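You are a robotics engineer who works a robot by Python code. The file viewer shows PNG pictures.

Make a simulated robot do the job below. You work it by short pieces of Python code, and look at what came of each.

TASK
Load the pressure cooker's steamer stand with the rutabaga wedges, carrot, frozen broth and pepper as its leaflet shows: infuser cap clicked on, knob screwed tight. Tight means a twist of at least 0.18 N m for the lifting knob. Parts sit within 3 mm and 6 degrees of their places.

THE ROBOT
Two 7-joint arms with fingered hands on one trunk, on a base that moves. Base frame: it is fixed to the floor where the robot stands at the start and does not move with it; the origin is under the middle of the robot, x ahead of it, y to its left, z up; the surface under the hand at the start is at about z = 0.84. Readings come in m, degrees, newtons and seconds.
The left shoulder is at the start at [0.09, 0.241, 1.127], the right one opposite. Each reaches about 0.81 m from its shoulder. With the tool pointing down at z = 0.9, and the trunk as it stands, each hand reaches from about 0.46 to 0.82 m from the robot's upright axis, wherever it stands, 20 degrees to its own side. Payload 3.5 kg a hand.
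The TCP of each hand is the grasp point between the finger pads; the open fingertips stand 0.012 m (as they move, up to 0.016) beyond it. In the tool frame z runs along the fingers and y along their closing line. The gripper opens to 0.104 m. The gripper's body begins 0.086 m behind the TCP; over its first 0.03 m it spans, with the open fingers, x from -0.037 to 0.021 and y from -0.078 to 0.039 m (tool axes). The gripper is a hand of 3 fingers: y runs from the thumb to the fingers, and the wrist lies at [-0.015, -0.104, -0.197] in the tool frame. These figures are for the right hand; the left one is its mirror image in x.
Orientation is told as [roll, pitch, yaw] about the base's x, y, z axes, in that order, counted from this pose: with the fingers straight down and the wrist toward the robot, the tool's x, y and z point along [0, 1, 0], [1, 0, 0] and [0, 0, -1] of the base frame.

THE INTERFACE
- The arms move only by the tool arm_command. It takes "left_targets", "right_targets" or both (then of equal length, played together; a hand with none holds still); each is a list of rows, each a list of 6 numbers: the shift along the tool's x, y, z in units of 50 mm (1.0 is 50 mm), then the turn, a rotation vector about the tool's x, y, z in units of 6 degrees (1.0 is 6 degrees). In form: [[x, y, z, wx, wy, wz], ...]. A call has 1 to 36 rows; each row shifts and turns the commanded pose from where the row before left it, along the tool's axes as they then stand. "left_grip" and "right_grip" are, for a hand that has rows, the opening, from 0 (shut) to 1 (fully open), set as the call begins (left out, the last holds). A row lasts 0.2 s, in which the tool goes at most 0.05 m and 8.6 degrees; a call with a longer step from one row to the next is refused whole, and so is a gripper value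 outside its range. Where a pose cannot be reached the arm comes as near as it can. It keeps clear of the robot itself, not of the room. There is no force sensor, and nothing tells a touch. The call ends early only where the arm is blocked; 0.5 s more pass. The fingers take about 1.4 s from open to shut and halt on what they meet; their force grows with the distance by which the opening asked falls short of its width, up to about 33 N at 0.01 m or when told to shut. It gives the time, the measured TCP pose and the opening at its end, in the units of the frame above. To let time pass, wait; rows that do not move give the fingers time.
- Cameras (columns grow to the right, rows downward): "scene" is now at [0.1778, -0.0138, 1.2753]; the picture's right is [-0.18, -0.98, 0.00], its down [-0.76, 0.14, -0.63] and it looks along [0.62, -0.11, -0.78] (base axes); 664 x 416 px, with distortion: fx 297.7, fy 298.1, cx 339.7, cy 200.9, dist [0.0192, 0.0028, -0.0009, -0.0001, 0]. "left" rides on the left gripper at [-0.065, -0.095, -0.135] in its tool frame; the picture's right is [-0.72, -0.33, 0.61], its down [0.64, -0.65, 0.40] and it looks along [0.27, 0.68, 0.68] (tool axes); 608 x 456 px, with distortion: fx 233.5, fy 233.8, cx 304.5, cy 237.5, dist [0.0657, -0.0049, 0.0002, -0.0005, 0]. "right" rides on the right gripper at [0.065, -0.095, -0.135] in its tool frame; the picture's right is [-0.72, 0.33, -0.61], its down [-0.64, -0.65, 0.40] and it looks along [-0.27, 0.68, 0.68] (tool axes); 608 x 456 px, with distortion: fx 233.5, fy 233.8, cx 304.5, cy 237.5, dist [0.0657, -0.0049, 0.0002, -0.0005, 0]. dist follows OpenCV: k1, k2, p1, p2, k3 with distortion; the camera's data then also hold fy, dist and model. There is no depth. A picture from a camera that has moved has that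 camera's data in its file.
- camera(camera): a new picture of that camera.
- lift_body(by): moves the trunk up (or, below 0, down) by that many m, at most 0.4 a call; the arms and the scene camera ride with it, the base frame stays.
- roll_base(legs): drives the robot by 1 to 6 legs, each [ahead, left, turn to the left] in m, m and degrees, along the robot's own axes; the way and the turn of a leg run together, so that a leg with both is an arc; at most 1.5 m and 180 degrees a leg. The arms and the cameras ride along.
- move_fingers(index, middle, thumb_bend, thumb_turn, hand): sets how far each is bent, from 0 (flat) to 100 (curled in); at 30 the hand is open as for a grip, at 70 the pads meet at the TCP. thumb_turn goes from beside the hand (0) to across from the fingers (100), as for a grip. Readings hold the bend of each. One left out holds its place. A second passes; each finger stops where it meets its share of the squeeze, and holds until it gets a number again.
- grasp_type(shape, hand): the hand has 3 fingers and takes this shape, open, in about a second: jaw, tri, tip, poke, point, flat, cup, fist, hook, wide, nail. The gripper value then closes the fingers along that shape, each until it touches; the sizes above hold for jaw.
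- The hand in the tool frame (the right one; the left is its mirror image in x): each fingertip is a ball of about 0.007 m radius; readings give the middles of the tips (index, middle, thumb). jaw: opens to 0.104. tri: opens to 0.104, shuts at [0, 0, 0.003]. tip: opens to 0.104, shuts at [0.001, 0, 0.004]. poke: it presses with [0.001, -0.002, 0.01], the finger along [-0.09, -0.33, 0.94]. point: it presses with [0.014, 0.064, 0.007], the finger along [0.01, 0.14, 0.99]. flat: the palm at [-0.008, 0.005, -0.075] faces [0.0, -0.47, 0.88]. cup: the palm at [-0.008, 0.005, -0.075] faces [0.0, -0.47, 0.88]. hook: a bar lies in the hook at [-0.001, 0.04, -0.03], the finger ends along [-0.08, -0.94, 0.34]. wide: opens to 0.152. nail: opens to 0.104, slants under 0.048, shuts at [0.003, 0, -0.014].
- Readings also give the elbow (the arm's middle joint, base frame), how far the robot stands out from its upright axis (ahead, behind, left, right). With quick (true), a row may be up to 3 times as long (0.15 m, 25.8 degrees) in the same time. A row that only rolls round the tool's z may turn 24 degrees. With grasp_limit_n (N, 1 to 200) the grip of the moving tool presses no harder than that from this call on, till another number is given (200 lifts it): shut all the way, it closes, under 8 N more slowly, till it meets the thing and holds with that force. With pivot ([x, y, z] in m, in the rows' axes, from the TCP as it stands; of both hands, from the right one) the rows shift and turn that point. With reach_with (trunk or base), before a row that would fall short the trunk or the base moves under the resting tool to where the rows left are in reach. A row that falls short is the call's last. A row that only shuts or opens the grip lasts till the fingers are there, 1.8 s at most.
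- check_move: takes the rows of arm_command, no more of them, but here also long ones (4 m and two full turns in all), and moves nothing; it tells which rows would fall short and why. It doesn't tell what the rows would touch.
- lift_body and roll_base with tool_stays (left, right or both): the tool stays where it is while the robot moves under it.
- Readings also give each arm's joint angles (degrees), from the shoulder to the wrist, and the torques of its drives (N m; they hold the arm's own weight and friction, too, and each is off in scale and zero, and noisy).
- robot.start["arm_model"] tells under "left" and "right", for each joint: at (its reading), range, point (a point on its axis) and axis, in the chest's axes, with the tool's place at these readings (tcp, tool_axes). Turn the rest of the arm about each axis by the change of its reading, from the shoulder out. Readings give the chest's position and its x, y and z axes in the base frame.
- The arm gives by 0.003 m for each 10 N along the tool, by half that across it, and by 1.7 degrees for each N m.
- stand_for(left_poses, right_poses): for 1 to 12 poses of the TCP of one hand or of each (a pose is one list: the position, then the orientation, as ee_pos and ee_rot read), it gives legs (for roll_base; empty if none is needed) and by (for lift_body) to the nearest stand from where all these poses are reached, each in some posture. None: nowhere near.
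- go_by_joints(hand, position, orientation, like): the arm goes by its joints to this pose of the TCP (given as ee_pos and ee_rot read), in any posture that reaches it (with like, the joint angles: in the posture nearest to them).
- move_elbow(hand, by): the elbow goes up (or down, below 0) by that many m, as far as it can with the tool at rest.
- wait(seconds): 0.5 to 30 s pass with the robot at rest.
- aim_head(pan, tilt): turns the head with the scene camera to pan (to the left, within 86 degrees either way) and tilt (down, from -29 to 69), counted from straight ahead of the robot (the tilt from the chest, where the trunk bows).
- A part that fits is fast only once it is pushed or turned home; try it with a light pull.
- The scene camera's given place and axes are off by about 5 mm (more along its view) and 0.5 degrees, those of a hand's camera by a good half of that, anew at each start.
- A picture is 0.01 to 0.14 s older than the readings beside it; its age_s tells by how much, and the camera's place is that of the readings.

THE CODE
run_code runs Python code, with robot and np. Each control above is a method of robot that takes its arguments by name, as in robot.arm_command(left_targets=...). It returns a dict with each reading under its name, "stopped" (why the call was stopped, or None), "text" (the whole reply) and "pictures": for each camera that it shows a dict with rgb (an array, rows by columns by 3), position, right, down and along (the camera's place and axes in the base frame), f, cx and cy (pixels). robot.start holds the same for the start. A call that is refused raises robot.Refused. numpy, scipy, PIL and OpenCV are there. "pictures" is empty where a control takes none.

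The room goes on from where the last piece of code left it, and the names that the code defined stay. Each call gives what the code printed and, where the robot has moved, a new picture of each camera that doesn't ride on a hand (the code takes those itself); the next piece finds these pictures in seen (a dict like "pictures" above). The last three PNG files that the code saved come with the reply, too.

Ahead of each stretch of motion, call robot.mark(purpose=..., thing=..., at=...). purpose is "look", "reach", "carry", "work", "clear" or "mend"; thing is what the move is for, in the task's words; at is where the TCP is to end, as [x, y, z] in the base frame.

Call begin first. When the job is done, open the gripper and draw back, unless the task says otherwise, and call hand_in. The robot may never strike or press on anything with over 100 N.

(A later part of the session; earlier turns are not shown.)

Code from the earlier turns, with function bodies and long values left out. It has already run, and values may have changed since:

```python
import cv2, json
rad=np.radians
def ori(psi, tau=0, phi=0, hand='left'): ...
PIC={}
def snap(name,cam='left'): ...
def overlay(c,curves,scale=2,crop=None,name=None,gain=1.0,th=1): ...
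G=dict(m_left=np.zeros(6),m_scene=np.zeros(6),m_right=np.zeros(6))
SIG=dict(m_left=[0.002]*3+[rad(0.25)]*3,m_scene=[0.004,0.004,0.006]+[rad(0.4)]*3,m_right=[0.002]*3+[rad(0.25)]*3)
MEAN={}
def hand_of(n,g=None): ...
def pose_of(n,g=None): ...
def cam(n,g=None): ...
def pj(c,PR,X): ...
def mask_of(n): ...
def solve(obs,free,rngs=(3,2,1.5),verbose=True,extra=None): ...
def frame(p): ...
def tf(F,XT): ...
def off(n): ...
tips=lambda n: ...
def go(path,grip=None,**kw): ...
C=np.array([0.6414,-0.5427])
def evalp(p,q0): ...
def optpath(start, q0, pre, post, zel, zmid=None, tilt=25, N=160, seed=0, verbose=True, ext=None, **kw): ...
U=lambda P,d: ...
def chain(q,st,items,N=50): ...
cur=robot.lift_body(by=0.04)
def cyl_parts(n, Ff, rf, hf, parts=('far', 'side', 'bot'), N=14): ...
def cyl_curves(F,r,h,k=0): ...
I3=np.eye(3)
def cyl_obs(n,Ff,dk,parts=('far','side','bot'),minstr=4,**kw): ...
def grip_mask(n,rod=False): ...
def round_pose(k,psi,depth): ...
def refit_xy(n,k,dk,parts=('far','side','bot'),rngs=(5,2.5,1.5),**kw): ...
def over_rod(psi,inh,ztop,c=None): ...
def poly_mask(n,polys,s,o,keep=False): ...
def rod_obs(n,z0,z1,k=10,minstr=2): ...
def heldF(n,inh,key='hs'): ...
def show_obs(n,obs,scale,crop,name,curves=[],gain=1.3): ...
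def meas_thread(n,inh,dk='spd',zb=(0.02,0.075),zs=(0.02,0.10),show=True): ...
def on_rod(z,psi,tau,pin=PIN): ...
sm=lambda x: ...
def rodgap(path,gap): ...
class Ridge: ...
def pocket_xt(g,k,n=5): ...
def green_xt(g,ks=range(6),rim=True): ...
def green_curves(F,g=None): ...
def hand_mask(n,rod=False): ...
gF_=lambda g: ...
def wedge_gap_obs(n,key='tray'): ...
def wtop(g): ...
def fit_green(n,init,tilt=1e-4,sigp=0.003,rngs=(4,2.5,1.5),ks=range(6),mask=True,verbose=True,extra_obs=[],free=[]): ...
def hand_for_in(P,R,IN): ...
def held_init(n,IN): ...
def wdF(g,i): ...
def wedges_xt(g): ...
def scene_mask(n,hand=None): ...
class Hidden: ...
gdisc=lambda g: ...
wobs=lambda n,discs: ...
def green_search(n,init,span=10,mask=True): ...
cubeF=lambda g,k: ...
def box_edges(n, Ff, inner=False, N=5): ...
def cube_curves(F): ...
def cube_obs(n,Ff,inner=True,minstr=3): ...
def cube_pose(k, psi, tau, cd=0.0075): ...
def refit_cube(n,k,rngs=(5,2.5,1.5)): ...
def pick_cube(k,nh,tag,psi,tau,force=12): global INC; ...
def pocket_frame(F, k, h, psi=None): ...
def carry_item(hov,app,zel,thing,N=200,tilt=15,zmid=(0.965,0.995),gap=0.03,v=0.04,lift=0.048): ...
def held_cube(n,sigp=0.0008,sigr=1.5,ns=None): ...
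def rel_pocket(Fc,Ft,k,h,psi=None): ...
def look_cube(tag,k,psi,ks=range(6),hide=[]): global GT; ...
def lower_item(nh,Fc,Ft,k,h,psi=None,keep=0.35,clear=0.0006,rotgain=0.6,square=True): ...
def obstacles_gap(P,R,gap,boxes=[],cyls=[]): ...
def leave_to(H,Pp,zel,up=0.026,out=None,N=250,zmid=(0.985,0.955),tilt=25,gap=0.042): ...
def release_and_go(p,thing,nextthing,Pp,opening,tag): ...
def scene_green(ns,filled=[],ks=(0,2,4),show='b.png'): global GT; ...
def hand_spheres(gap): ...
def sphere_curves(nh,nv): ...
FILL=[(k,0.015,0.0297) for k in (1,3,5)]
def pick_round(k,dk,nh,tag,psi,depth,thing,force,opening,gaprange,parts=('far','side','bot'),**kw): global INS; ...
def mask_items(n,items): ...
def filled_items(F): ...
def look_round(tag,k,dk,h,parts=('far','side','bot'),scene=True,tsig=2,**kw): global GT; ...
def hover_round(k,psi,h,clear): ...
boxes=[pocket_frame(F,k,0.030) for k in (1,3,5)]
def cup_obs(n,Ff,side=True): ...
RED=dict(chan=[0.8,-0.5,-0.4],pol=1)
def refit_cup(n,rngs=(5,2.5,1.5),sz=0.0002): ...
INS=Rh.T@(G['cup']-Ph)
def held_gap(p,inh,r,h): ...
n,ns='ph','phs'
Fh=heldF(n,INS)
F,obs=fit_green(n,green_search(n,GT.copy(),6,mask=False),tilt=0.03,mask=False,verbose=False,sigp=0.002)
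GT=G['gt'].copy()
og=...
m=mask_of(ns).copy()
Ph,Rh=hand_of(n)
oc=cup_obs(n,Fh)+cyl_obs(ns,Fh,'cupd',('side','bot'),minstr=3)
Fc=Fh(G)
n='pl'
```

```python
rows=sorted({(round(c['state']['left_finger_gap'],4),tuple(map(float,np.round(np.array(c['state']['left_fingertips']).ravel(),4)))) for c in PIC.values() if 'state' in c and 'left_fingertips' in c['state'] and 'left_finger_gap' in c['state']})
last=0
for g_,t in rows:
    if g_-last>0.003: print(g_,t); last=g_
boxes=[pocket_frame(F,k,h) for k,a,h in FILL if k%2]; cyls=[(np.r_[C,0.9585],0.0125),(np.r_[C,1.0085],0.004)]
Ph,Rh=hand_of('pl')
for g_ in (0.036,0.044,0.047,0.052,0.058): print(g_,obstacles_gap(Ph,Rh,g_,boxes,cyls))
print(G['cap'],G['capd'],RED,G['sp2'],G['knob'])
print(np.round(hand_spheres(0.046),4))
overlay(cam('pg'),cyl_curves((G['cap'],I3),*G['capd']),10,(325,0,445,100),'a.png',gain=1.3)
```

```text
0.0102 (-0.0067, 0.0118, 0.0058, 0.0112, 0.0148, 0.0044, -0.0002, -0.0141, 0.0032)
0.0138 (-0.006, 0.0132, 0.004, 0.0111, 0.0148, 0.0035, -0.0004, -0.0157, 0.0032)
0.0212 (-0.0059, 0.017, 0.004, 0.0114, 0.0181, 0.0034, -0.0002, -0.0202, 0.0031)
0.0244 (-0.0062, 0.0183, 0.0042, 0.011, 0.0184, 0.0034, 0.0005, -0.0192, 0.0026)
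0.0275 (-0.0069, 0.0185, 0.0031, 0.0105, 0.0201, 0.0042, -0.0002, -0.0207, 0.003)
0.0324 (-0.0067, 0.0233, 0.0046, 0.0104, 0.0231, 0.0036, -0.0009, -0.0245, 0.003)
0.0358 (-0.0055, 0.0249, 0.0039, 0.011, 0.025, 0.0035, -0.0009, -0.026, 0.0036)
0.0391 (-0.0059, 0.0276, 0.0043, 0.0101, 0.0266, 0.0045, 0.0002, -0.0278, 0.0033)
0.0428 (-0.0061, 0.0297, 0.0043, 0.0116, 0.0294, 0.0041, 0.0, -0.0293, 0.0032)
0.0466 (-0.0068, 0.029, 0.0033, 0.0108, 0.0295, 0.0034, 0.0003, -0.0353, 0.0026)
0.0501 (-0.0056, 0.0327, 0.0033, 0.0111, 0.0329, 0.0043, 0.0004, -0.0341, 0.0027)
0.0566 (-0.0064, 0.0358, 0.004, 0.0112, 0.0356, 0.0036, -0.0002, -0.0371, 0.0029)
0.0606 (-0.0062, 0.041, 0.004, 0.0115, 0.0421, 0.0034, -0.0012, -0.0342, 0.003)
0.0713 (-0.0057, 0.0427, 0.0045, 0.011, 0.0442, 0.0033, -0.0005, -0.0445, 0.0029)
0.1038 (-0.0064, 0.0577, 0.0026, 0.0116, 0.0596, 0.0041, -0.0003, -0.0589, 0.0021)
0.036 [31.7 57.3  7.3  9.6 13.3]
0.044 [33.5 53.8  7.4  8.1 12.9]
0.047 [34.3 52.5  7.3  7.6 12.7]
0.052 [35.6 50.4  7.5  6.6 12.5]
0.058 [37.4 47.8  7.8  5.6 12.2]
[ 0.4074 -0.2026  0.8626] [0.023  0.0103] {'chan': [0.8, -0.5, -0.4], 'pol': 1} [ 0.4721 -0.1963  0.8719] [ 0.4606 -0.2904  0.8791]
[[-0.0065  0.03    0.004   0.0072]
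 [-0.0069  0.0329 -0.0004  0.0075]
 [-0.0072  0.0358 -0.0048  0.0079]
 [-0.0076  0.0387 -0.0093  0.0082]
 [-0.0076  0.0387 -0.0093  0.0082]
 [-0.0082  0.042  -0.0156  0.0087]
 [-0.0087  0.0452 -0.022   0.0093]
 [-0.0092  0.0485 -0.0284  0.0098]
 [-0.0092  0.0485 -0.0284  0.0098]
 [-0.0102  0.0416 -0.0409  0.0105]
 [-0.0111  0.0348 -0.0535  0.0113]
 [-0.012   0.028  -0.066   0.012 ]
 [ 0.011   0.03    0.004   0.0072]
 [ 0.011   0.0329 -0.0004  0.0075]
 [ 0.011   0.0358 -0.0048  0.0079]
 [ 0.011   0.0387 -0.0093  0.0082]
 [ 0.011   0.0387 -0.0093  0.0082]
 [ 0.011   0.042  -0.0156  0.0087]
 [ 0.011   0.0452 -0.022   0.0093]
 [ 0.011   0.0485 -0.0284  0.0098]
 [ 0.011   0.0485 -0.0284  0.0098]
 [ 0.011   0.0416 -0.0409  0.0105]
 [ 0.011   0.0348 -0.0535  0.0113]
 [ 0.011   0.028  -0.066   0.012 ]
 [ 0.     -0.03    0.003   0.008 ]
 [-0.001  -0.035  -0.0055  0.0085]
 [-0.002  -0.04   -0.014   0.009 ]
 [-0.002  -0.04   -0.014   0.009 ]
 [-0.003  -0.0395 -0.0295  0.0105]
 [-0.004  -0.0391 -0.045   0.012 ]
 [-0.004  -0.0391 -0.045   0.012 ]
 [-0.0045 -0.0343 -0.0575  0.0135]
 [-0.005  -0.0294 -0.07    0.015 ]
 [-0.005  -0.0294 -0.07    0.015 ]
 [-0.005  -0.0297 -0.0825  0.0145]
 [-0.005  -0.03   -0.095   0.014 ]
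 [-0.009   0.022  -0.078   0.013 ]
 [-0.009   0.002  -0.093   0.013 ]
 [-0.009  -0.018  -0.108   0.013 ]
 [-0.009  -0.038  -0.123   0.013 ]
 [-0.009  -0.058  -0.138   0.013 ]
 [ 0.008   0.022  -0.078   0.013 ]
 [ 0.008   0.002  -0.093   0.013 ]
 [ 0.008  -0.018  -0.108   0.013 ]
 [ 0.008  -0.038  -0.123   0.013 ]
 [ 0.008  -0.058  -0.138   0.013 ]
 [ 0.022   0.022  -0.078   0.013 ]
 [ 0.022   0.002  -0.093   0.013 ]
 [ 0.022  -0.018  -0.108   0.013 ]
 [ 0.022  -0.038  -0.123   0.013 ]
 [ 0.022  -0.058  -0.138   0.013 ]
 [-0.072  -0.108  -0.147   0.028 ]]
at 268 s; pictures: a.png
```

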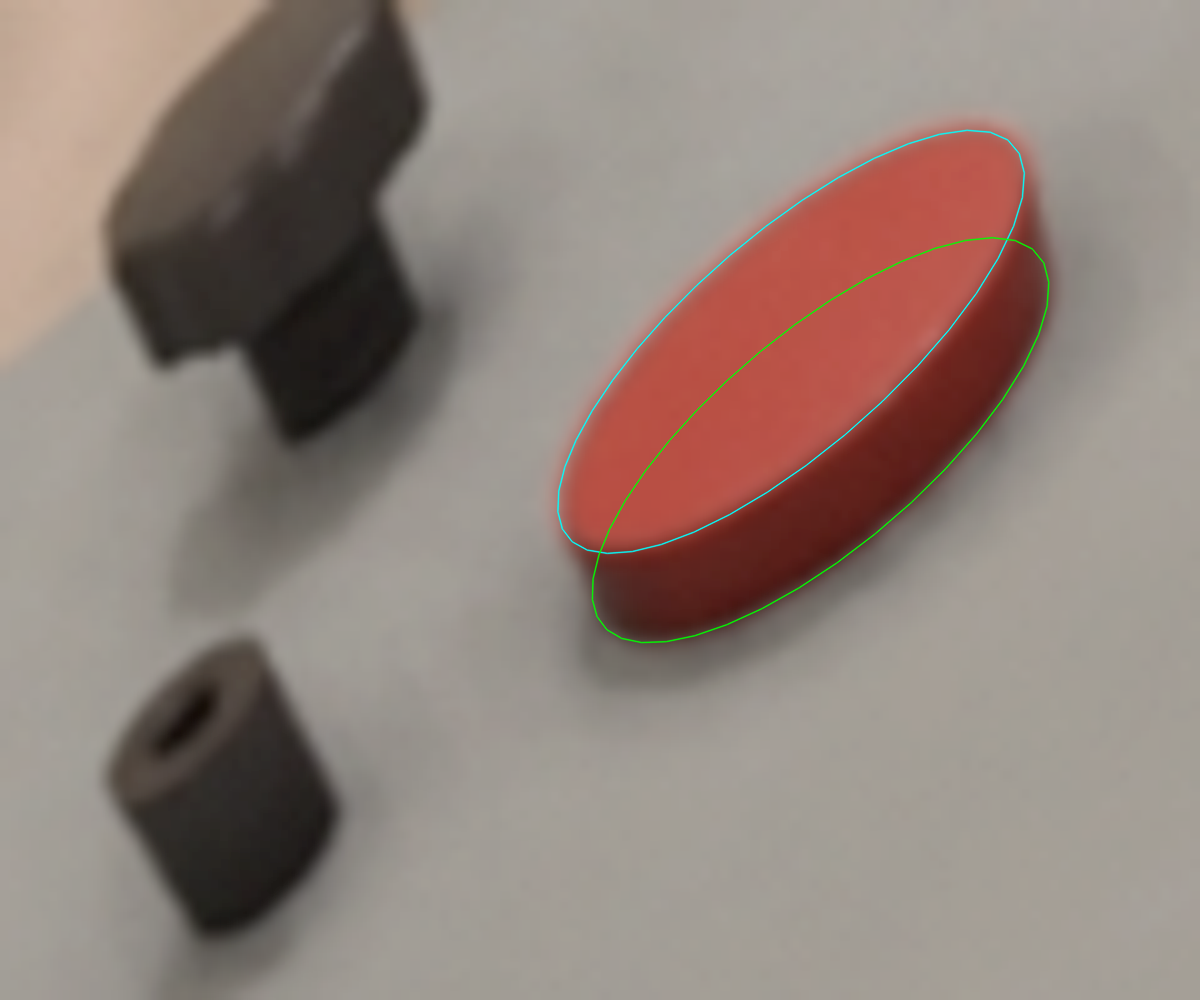

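```python
FILL.append((0,0.02,0.032))
best=None
for psi in (-90,-80,-70):
    Pp,Rp=round_pose('cap',psi,-0.0014); H=(Pp+[0,0,0.028],Rp)
    try:
        p=leave_to(H,Pp,1.11,up=0.024,out=[np.array([-0.018,0.035,0.040]),np.array([-0.04,0.12,0.042])],zmid=(0.985,0.945),gap=0.058,tilt=15)
        globals()['p%d'%-psi]=p
    except AssertionError: print('bad',psi)
```

```text
cost 17.8 rows 16 [-38.  33.  33. 128.  77. -77. -60.] m15 step 12 leaf 0.136 Ez 1.072 [0 0 0 0 0 0 0 0 0 0]
rod gap [ 11  12  27  34  33  56  90 127 164 199] z [0.959 0.978 0.991 0.994 0.995 0.995 0.992 0.987 0.98  0.967 0.951 0.935 0.919 0.904 0.895 0.892]
reach 16 rows end [-38.  33.  33. 128.  77. -77. -60.] margin 15 (j4) err 0.000 arm-leaflet 0.136 hand-leaflet 0.114 elbow zmin 1.06 elbow r 0.41 min|j6| 75
cost 18.5 rows 16 [-40.  29.  34. 131.  72. -73. -52.] m13 step 12 leaf 0.136 Ez 1.070 [ 1 -1 -1  0  0  2  0 -2  0  0]
rod gap [ 11  12  27  34  33  55  88 124 160 195] z [0.959 0.978 0.991 0.994 0.995 0.995 0.991 0.985 0.976 0.962 0.946 0.931 0.916 0.903 0.895 0.892]
reach 16 rows end [-40.  29.  34. 131.  72. -73. -52.] margin 13 (j4) err 0.000 arm-leaflet 0.136 hand-leaflet 0.114 elbow zmin 1.06 elbow r 0.41 min|j6| 73
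cost 21.6 rows 16 [-42.  26.  34. 134.  66. -69. -43.] m10 step 12 leaf 0.136 Ez 1.071 [ 1 -1 -1  0  0  2  0 -2  0  0]
rod gap [ 11  12  27  34  33  55  87 122 158 193] z [0.959 0.978 0.991 0.994 0.995 0.995 0.991 0.985 0.976 0.962 0.946 0.931 0.916 0.903 0.895 0.892]
reach 16 rows end [-42.  26.  34. 134.  66. -69. -43.] margin 10 (j4) err 0.000 arm-leaflet 0.136 hand-leaflet 0.114 elbow zmin 1.06 elbow r 0.41 min|j6| 68
at 268 s; pictures: none, as the robot has not moved
```

```python
p=p90; Pp,Rp=round_pose('cap',-90,-0.0014)
cy=[(np.r_[G['knob'][:2],0.886],0.022),(G['sp2'],0.011)]
gp=np.array([obstacles_gap(P,R,0.06,boxes,cy+[(pocket_frame(F,k,h)[0],a) for k,a,h in FILL if k%2==0]) for P,R in p]); print(gp.min(0))
assert gp.min()>3
release_and_go(p,'pepper infuser cup','infuser cap',Pp,0.56,'pl')
n='ch_'; snap(n); snap('ch_s','scene'); grip_mask(n); refit_xy(n,'cap','capd',**RED)
overlay(cam(n),cyl_curves((G['cap'],I3),*G['capd'])+tips(n),5,(220,170,480,400),'a.png',gain=1.3)
overlay(cam('plr'),green_curves(F)+cyl_curves(pocket_frame(F,0,0.032),*G['cupd'])[:1],7,(250,220,410,360),'b.png',gain=1.3)
overlay(cam('ch_s'),[],8,(480,150,610,270),'c.png',gain=1.3)
```

```text
[37.7 48.6  9.4 20.8 45.2 28.8 57.4  9.1]
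t 269.8 stopped None pos [ 0.6174 -0.5916  0.9521] dP(mm) [-0.3 -0.3 -0.8] dR [-0.13 -0.33  0.22] gap 0.0561 bend [48.0, 48.0, 49.0, 100.0]
   q [57.5, 11.7, -25.7, 53.5, 54.8, -74.3, -44.3] elbow [0.4344, -0.291, 1.1195] chest z 1.2799 tq [13.9, 0.26, 3.22, 3.62, 0.53, 0.34, 0.06]
t 273.3 stopped None pos [ 0.4053 -0.2012  0.8914] dP(mm) [-0.1  0.4 -0.6] dR [-0.3  0.2  0.2] gap 0.0578 bend [48.0, 48.0, 48.0, 100.0]
   q [-36.6, 32.0, 32.6, 127.1, 76.3, -77.7, -60.8] elbow [0.1729, 0.027, 1.0758] chest z 1.2799 tq [-1.2, 5.07, 4.38, 3.2, 0.5, 0.26, 0.05]
cap shift mm [-0.6 -0.2  0.1] n 22 rms 0.28
at 273 s; pictures: scene, a.png, b.png, c.png
```

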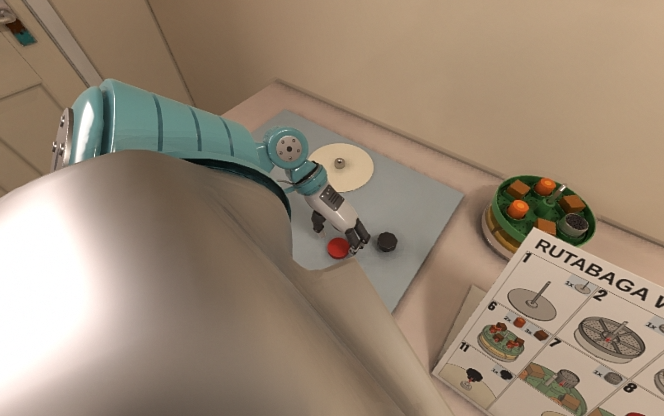

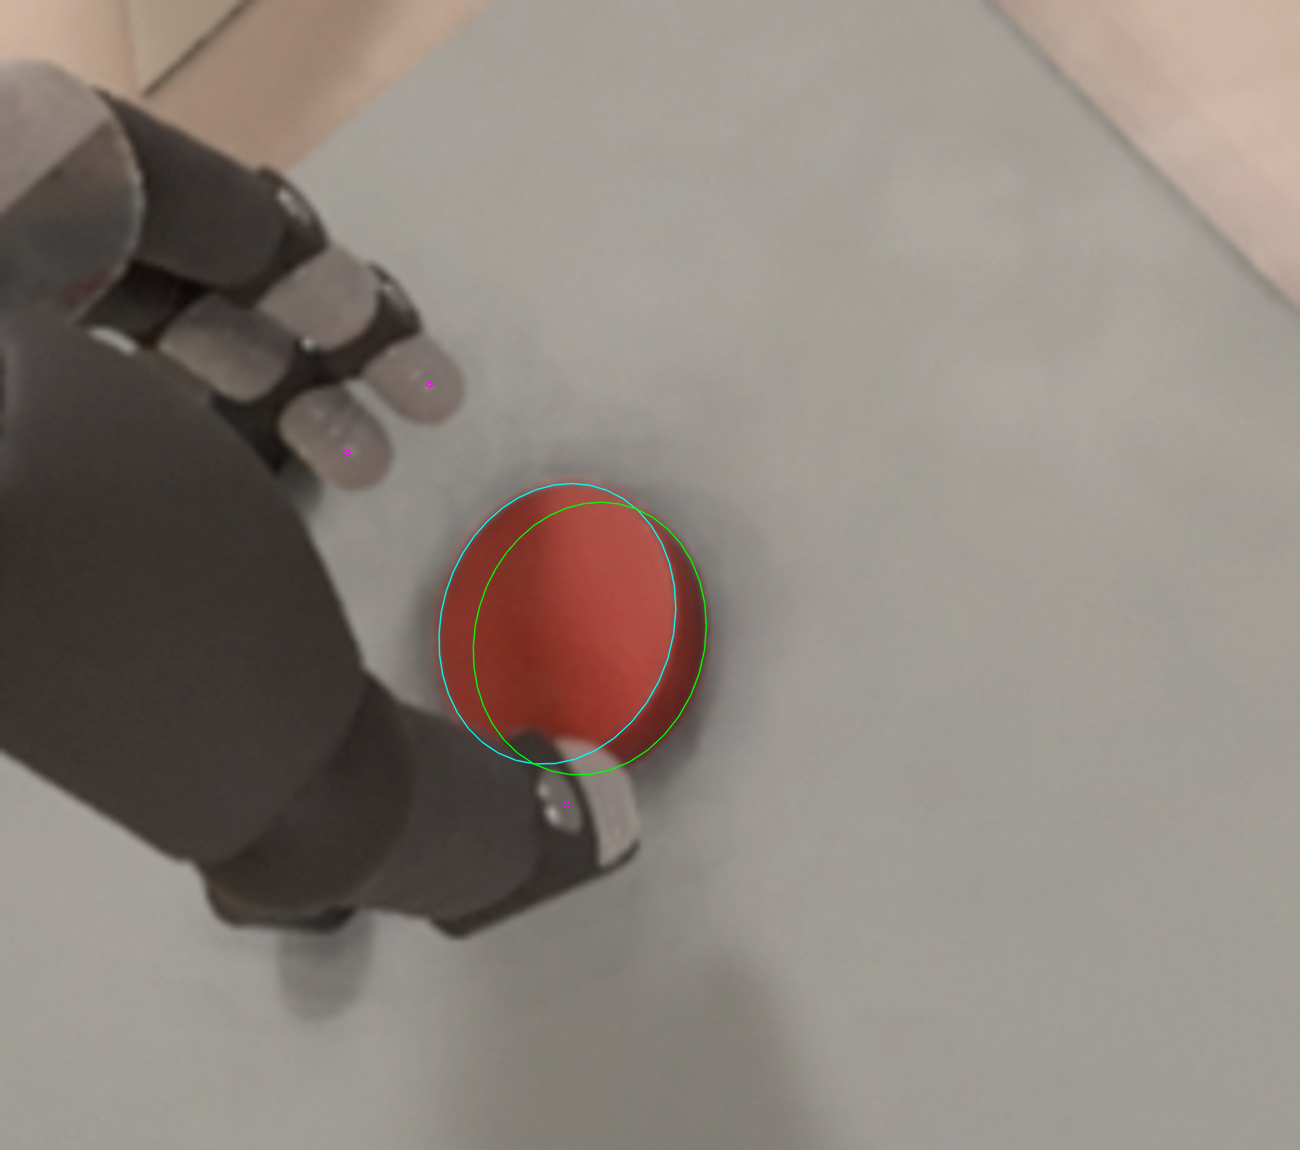

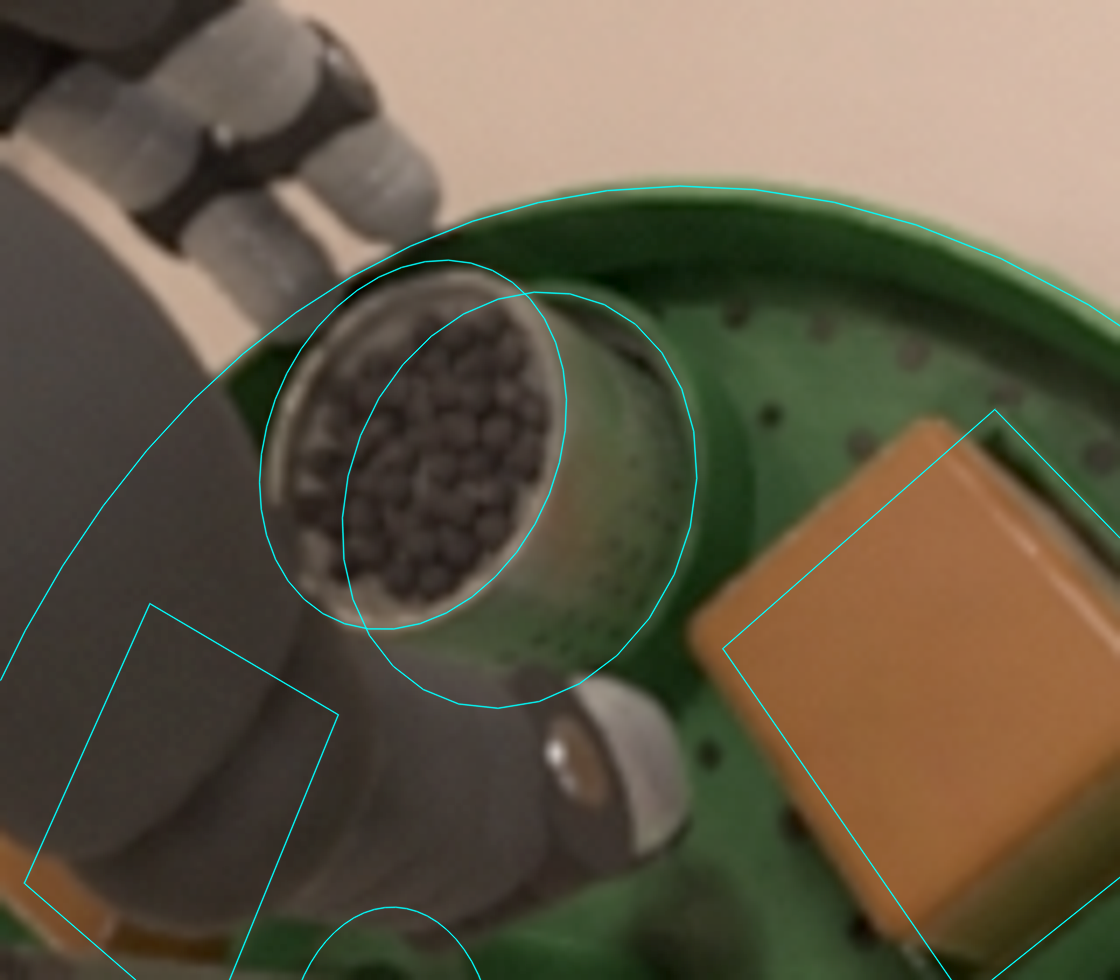

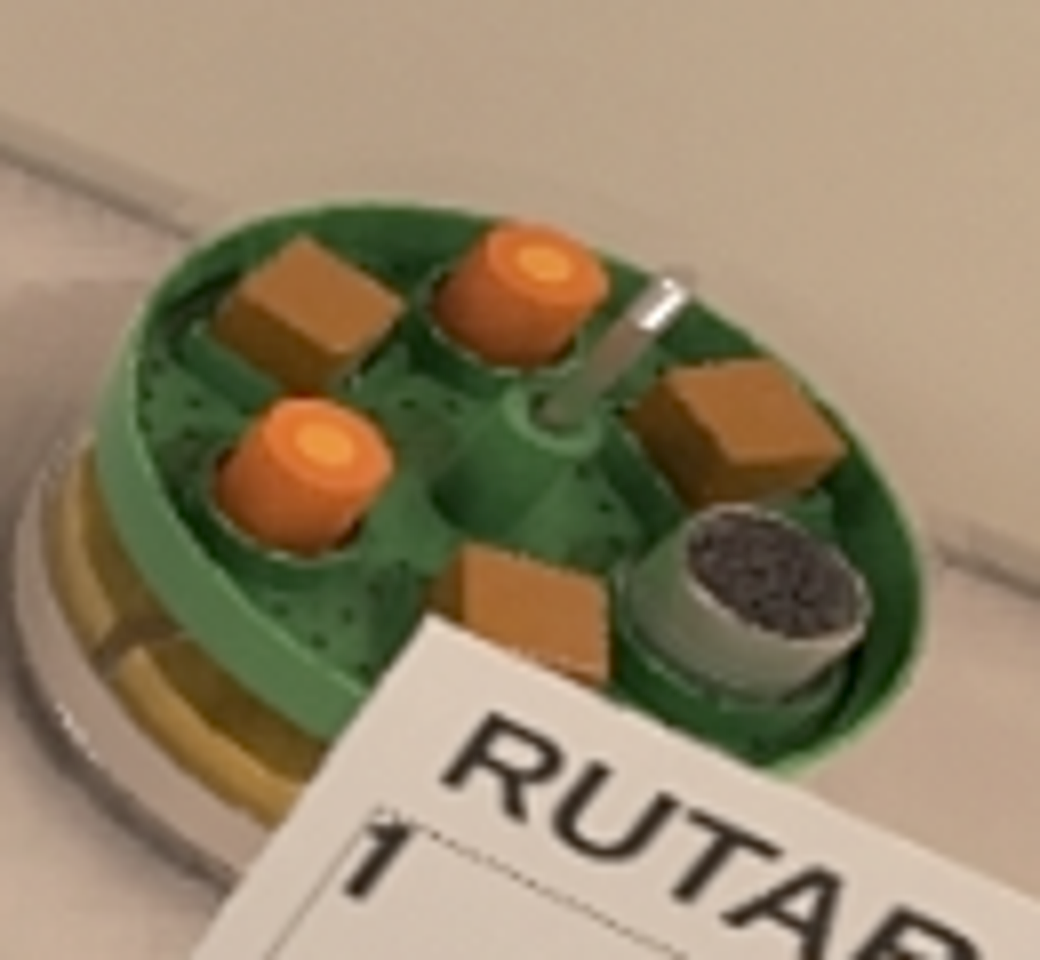

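```python
pick_round('cap','capd','ch_','cp',-90,-0.0012,'infuser cap',16,0.56,(0.036,0.05),**RED)
```

```text
t 274.6 stopped None pos [ 0.4066 -0.2009  0.8647] dP(mm) [1.5 0.9 0.5] dR [ 0.1 -0.3 -0. ] gap 0.0579 bend [48.0, 48.0, 48.0, 100.0]
   q [-35.7, 30.1, 29.5, 123.7, 73.5, -75.6, -64.4] elbow [0.1642, 0.021, 1.0627] chest z 1.2784 tq [-1.69, 4.15, 3.31, 2.85, 0.35, 0.04, 0.06]
cap shift mm [0.4 0.5 0.1] n 18 rms 0.19
grasp offset mm [-0.1  0.6 -0.6]
t 275.5 stopped None pos [ 0.4064 -0.2013  0.8647] dP(mm) [1.3 0.5 0.5] dR [ 0.  -0.2  0. ] gap 0.0419 bend [54.0, 54.0, 54.0, 100.0]
   q [-35.6, 30.1, 29.5, 123.7, 73.6, -75.6, -64.4] elbow [0.1663, 0.0217, 1.0699] chest z 1.2784 tq [-1.94, 5.1, 4.02, 2.41, 0.12, 0.02, -0.04]
[[-0.006, 0.0282, 0.0039], [0.0111, 0.0269, 0.0031], [-0.0002, -0.0296, 0.0037]]
cap shift mm [-0.   0.8  0. ] n 17 rms 0.20
in hand [ 0.0019 -0.0007  0.0019]
at 275 s; pictures: scene, a.png, b.png
```

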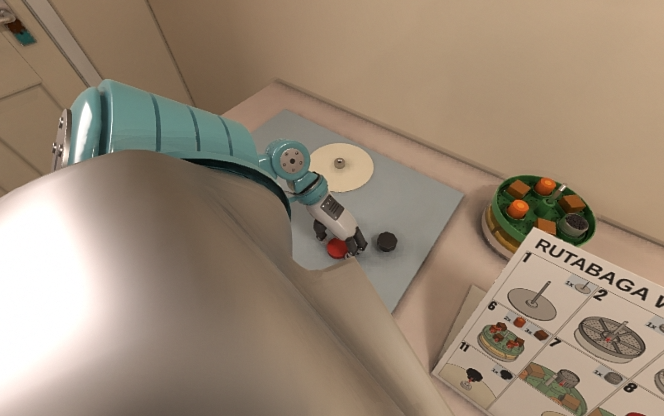

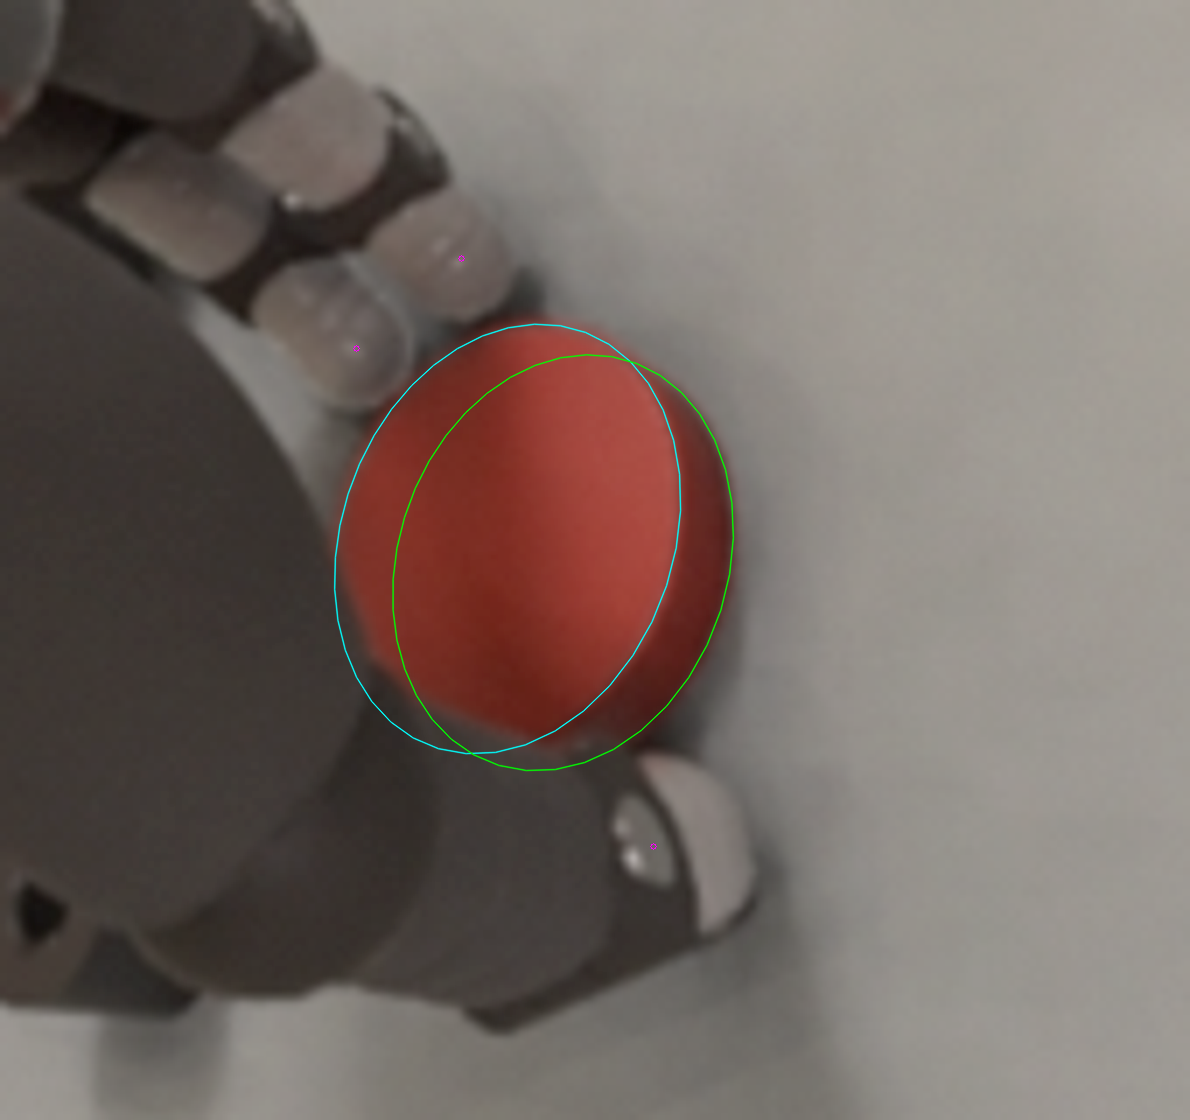

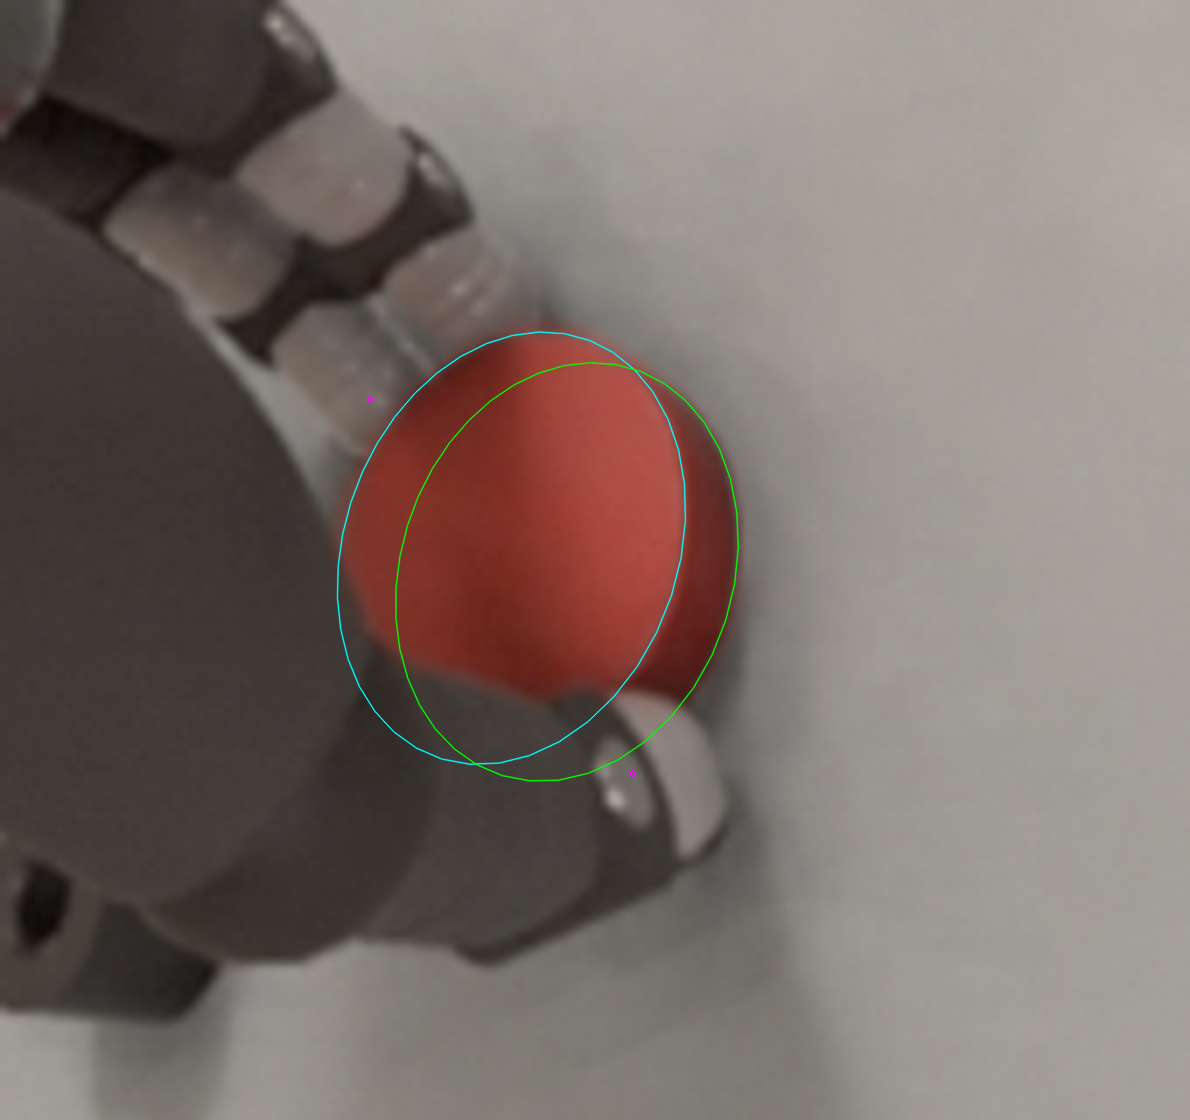

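```python
n='plr'; hand_mask(n,rod=True); mask_items(n,filled_items(frame(GT)))
F,obs=fit_green(n,green_search(n,GT.copy(),4,mask=False),tilt=0.03,mask=False,verbose=False,sigp=0.002); GT=G['gt'].copy(); print(GT,np.degrees(GT[3:]))
G['cup']=pocket_frame(F,0,0.032)[0].copy(); c0=G['cup'].copy(); grip_mask(n,rod=True)
SIG['cup']=[0.003,0.003,0.0003]; MEAN['cup']=c0.copy(); o=cup_obs(n,lambda g:(g['cup'],F[1]),side=False); solve(o,['cup'],rngs=(4,2,1.5),verbose=True); SIG.pop('cup')
print('cup vs pocket',np.round((G['cup']-c0)*1000,1),G['cup'])
show_obs(n,o,8,(260,230,400,350),'a.png',cyl_curves((G['cup'],F[1]),*G['cupd']))
R=ori(-90); hov=(G['cup']+[0,0,0.0103+0.010]-R@INS+[0.0012,0.0006,0.001],R); print(hov[0])
p=carry_item(hov,[np.array([-0.04,0.13,0.014]),np.array([-0.02,0.04,0.012]),np.array([-0.003,0.004,0.007])],1.11,'infuser cap',tilt=8,zmid=(0.95,0.985),gap=0.042,lift=0.035)
print(held_gap(p,INS,0.023,0.0103))
gp=np.array([obstacles_gap(P,R,0.042,boxes,cy+[(pocket_frame(F,k,h)[0],a) for k,a,h in FILL if k%2==0]) for P,R in p]); print(gp.min(0))
```

```text
green centre [ 0.6409 -0.5416  0.9232] yaw -114.6 tilt [-0.38  0.24]
[ 0.6409 -0.5416  0.9232 -1.9996 -0.0066  0.0042] [-114.569    -0.3772    0.2409]
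plr/rim:19,0.53
cup [ 0.6182 -0.5909  0.9553] +- [0.0002 0.0003 0.0003]
cup vs pocket [ 0.4  1.3 -0.3] [ 0.6182 -0.5909  0.9553]
[ 0.6175 -0.5911  0.9785]
cost 21.5 rows 16 [ 59.  13. -27.  59.  54. -77. -40.] m13 step 11 leaf 0.140 Ez 1.124 [ 0 -1  3  0  0  0 -1  1  0  0]
rod gap [157 120  81  47  30  34  23  16  14] z [0.871 0.89  0.916 0.93  0.941 0.953 0.968 0.981 0.987 0.991 0.992 0.992 0.991 0.989 0.984 0.978]
carry 16 rows end [ 59.  13. -27.  59.  54. -77. -40.] margin 13 (j4) err 0.000 arm-leaflet 0.138 hand-leaflet 0.109 elbow zmin 1.06 elbow r 0.41 min|j6| 76
[319 318 302 266 228 191 155 120  83  48  25  24  18  17  16  11]
[39.  54.6 20.9 30.6 47.  24.8 63.4 13.2]
at 275 s; pictures: a.png
```

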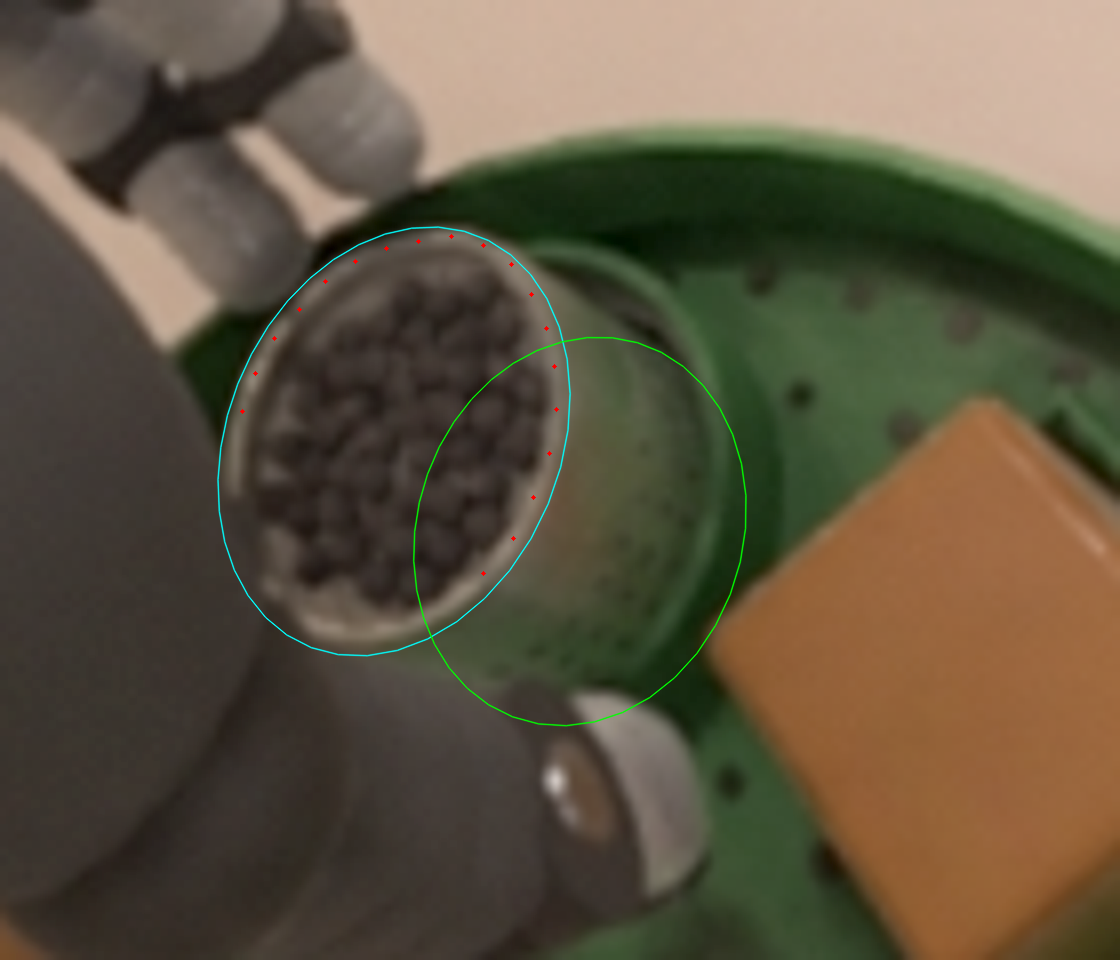

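```python
scene_green('ch_s',FILL,ks=(0,2,3,4),show='c.png')
go(p); snap('kh'); snap('khs','scene'); n='kh'
print(cur['left_fingertips'],np.round(off(n)[0]*1000,1))
Ph,Rh=hand_of(n)
overlay(cam(n),cyl_curves((Ph+Rh@INS,I3),*G['capd'])+cyl_curves((G['cup'],I3),*G['cupd'])[:1],8,(260,230,400,360),'a.png',gain=1.3)
overlay(cam('khs'),[],12,(530,175,620,255),'b.png',gain=1.3)
```

```text
green yaw -114.5 tilt [-0.6 -0.5] [ 0.6413 -0.5427  0.9222]
t 279.1 stopped None pos [ 0.6177 -0.5902  0.9788] dP(mm) [0.2 0.9 0.3] dR [0.2 0.1 0. ] gap 0.0396 bend [56.0, 55.0, 55.0, 100.0]
   q [58.7, 12.8, -26.7, 58.2, 53.8, -77.3, -40.8] elbow [0.4376, -0.2906, 1.1249] chest z 1.2786 tq [13.58, 0.25, 3.92, 3.96, 0.61, 0.41, 0.03]
[[-0.0062, 0.0258, 0.0039], [0.0122, 0.0257, 0.0034], [0.0001, -0.0278, 0.0029]] [ 0.4 -0.4  0.3]
at 279 s; pictures: scene, c.png, a.png, b.png
```

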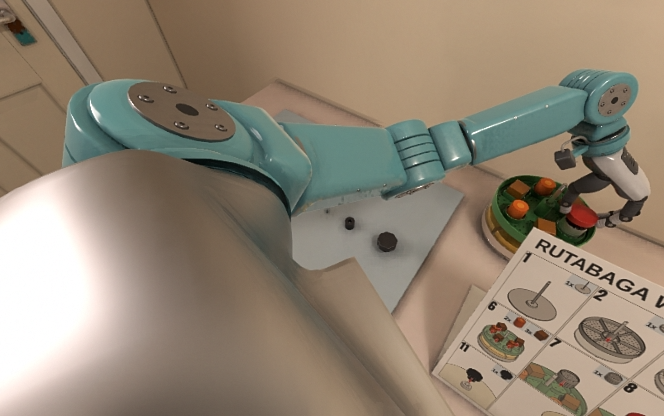

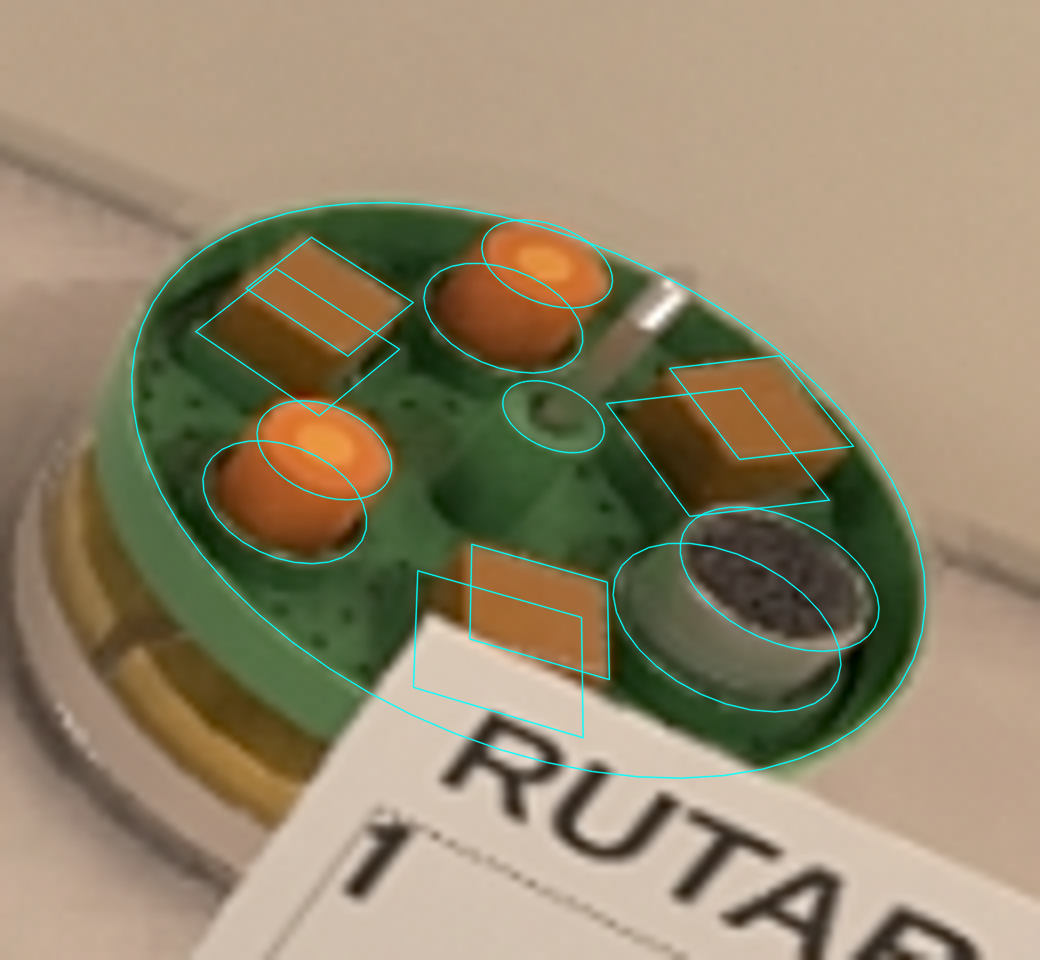

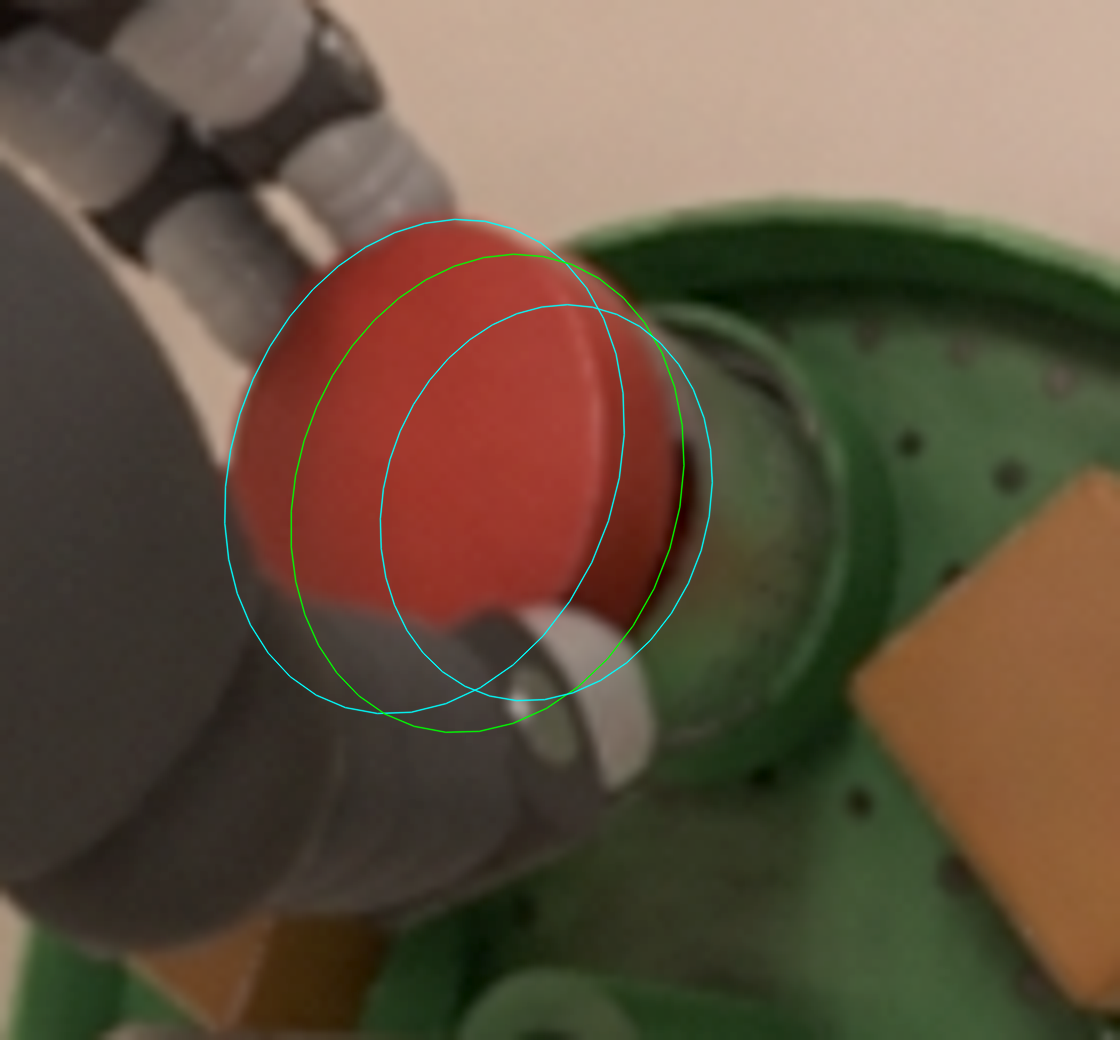

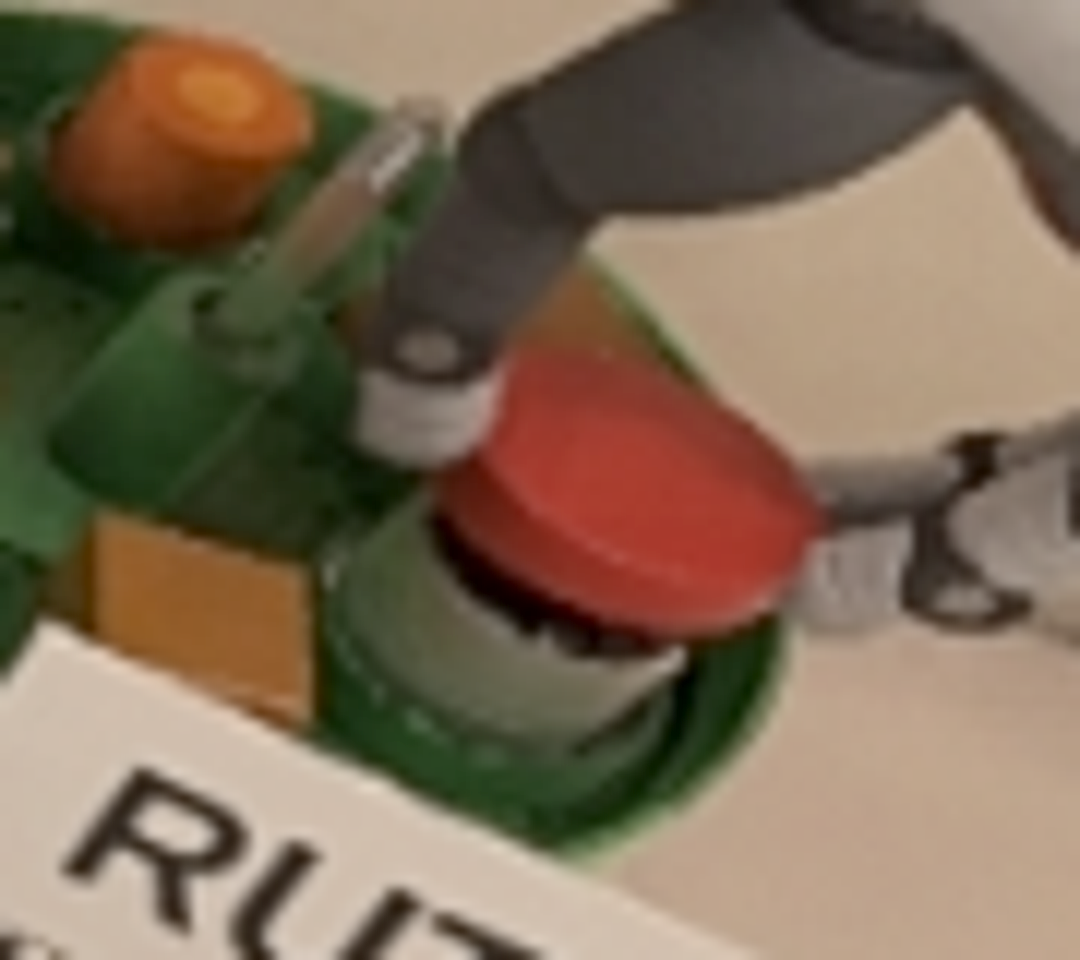

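```python
n,ns='kh','khs'
G['hs']=np.zeros(5); SIG['hs']=[0.002,0.002,0.002,rad(10),rad(10)]; Fh=heldF(n,INS)
hand_mask(n,rod=True); mask_items(n,filled_items(frame(GT))+[(Fh(G),-0.026,0.012)])
F,obs=fit_green(n,GT.copy(),tilt=0.03,mask=False,verbose=False,sigp=0.002); print(G['gt'],np.degrees(G['gt'][3:]))
def scene_tips_mask(n,ns,r=5,ext=(0.004,0.004,-0.003)):
    PIC[ns].pop('mask',None); m=mask_of(ns).copy(); Ph,Rh=hand_of(n)
    for t,e1 in zip(PIC[n]['state']['left_fingertips'],ext):
        for e_ in (0,e1,2*e1):
            u=pj(PIC[ns],pose_of(ns),Ph+Rh@(np.array(t)+[0,e_,-abs(e_)*0.4]))[0]; cv2.circle(m,(int(round(u[0])),int(round(u[1]))),r,0,-1)
    PIC[ns]['mask']=m
def scene_align(n,ns,items,ks=(0,2,3,4)):
    scene_mask(ns,n); mask_items(ns,filled_items(frame(G['gt']))+items)
    og=[Ridge(ns,lambda g:tf(gF_(g),green_xt(g,ks,rim=False)),minstr=1.5,w=1.1,sig=0.5),Ridge(ns,lambda g:tf(gF_(g),green_xt(g,[])),minstr=1.5,w=1.1,sig=0.9)]
    solve(og,['d_'+ns],rngs=(2.5,1.5,1.2),verbose=True)
scene_align(n,ns,[(Fh(G),-0.026,0.012)])
scene_tips_mask(n,ns); grip_mask(n,rod=True)
oc=cyl_obs(n,Fh,'capd',**RED)+cyl_obs(ns,Fh,'capd',**RED)
solve(oc,['hs'],rngs=(4,3,2,1.5),verbose=True); Fc=Fh(G)
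print('held: slip mm',np.round(G['hs'][:3]*1000,1),'tilt',np.round(np.degrees(G['hs'][3:]),1))
print('bottom vs cup mm',np.round((Fc[0]-0.0103*Fc[1][:,2]-G['cup'])*1000,1))
show_obs(n,oc,8,(260,230,400,350),'a.png',cyl_curves(Fc,*G['capd'])+cyl_curves((G['cup'],F[1]),*G['cupd'])[:1])
show_obs(ns,oc,16,(550,195,610,245),'b.png',cyl_curves(Fc,*G['capd'])+cyl_curves((G['cup'],F[1]),*G['cupd'])[:1])
```

```text
green centre [ 0.6409 -0.542   0.9229] yaw -114.6 tilt [-0.96 -0.11]
[ 0.6409 -0.542   0.9229 -2.0004 -0.0167 -0.0019] [-114.6156   -0.9582   -0.1085]
khs/ridge:33,0.31 khs/ridge:19,0.55
d_khs [ 0.2  0.3 -0. ] [-0.    0.01  0.05] +- [0.8 0.8 0.9] [0.08 0.07 0.08]
kh/capd:18,0.29 khs/capd:18,0.49
hs [ 0.0006 -0.0004 -0.0006 -0.0123  0.0625] +- [0.0002 0.0003 0.0004 0.0148 0.015 ]
held: slip mm [ 0.6 -0.4 -0.6] tilt [-0.7  3.6]
bottom vs cup mm [ 0.8  1.3 11.3]
at 279 s; pictures: a.png, b.png
```

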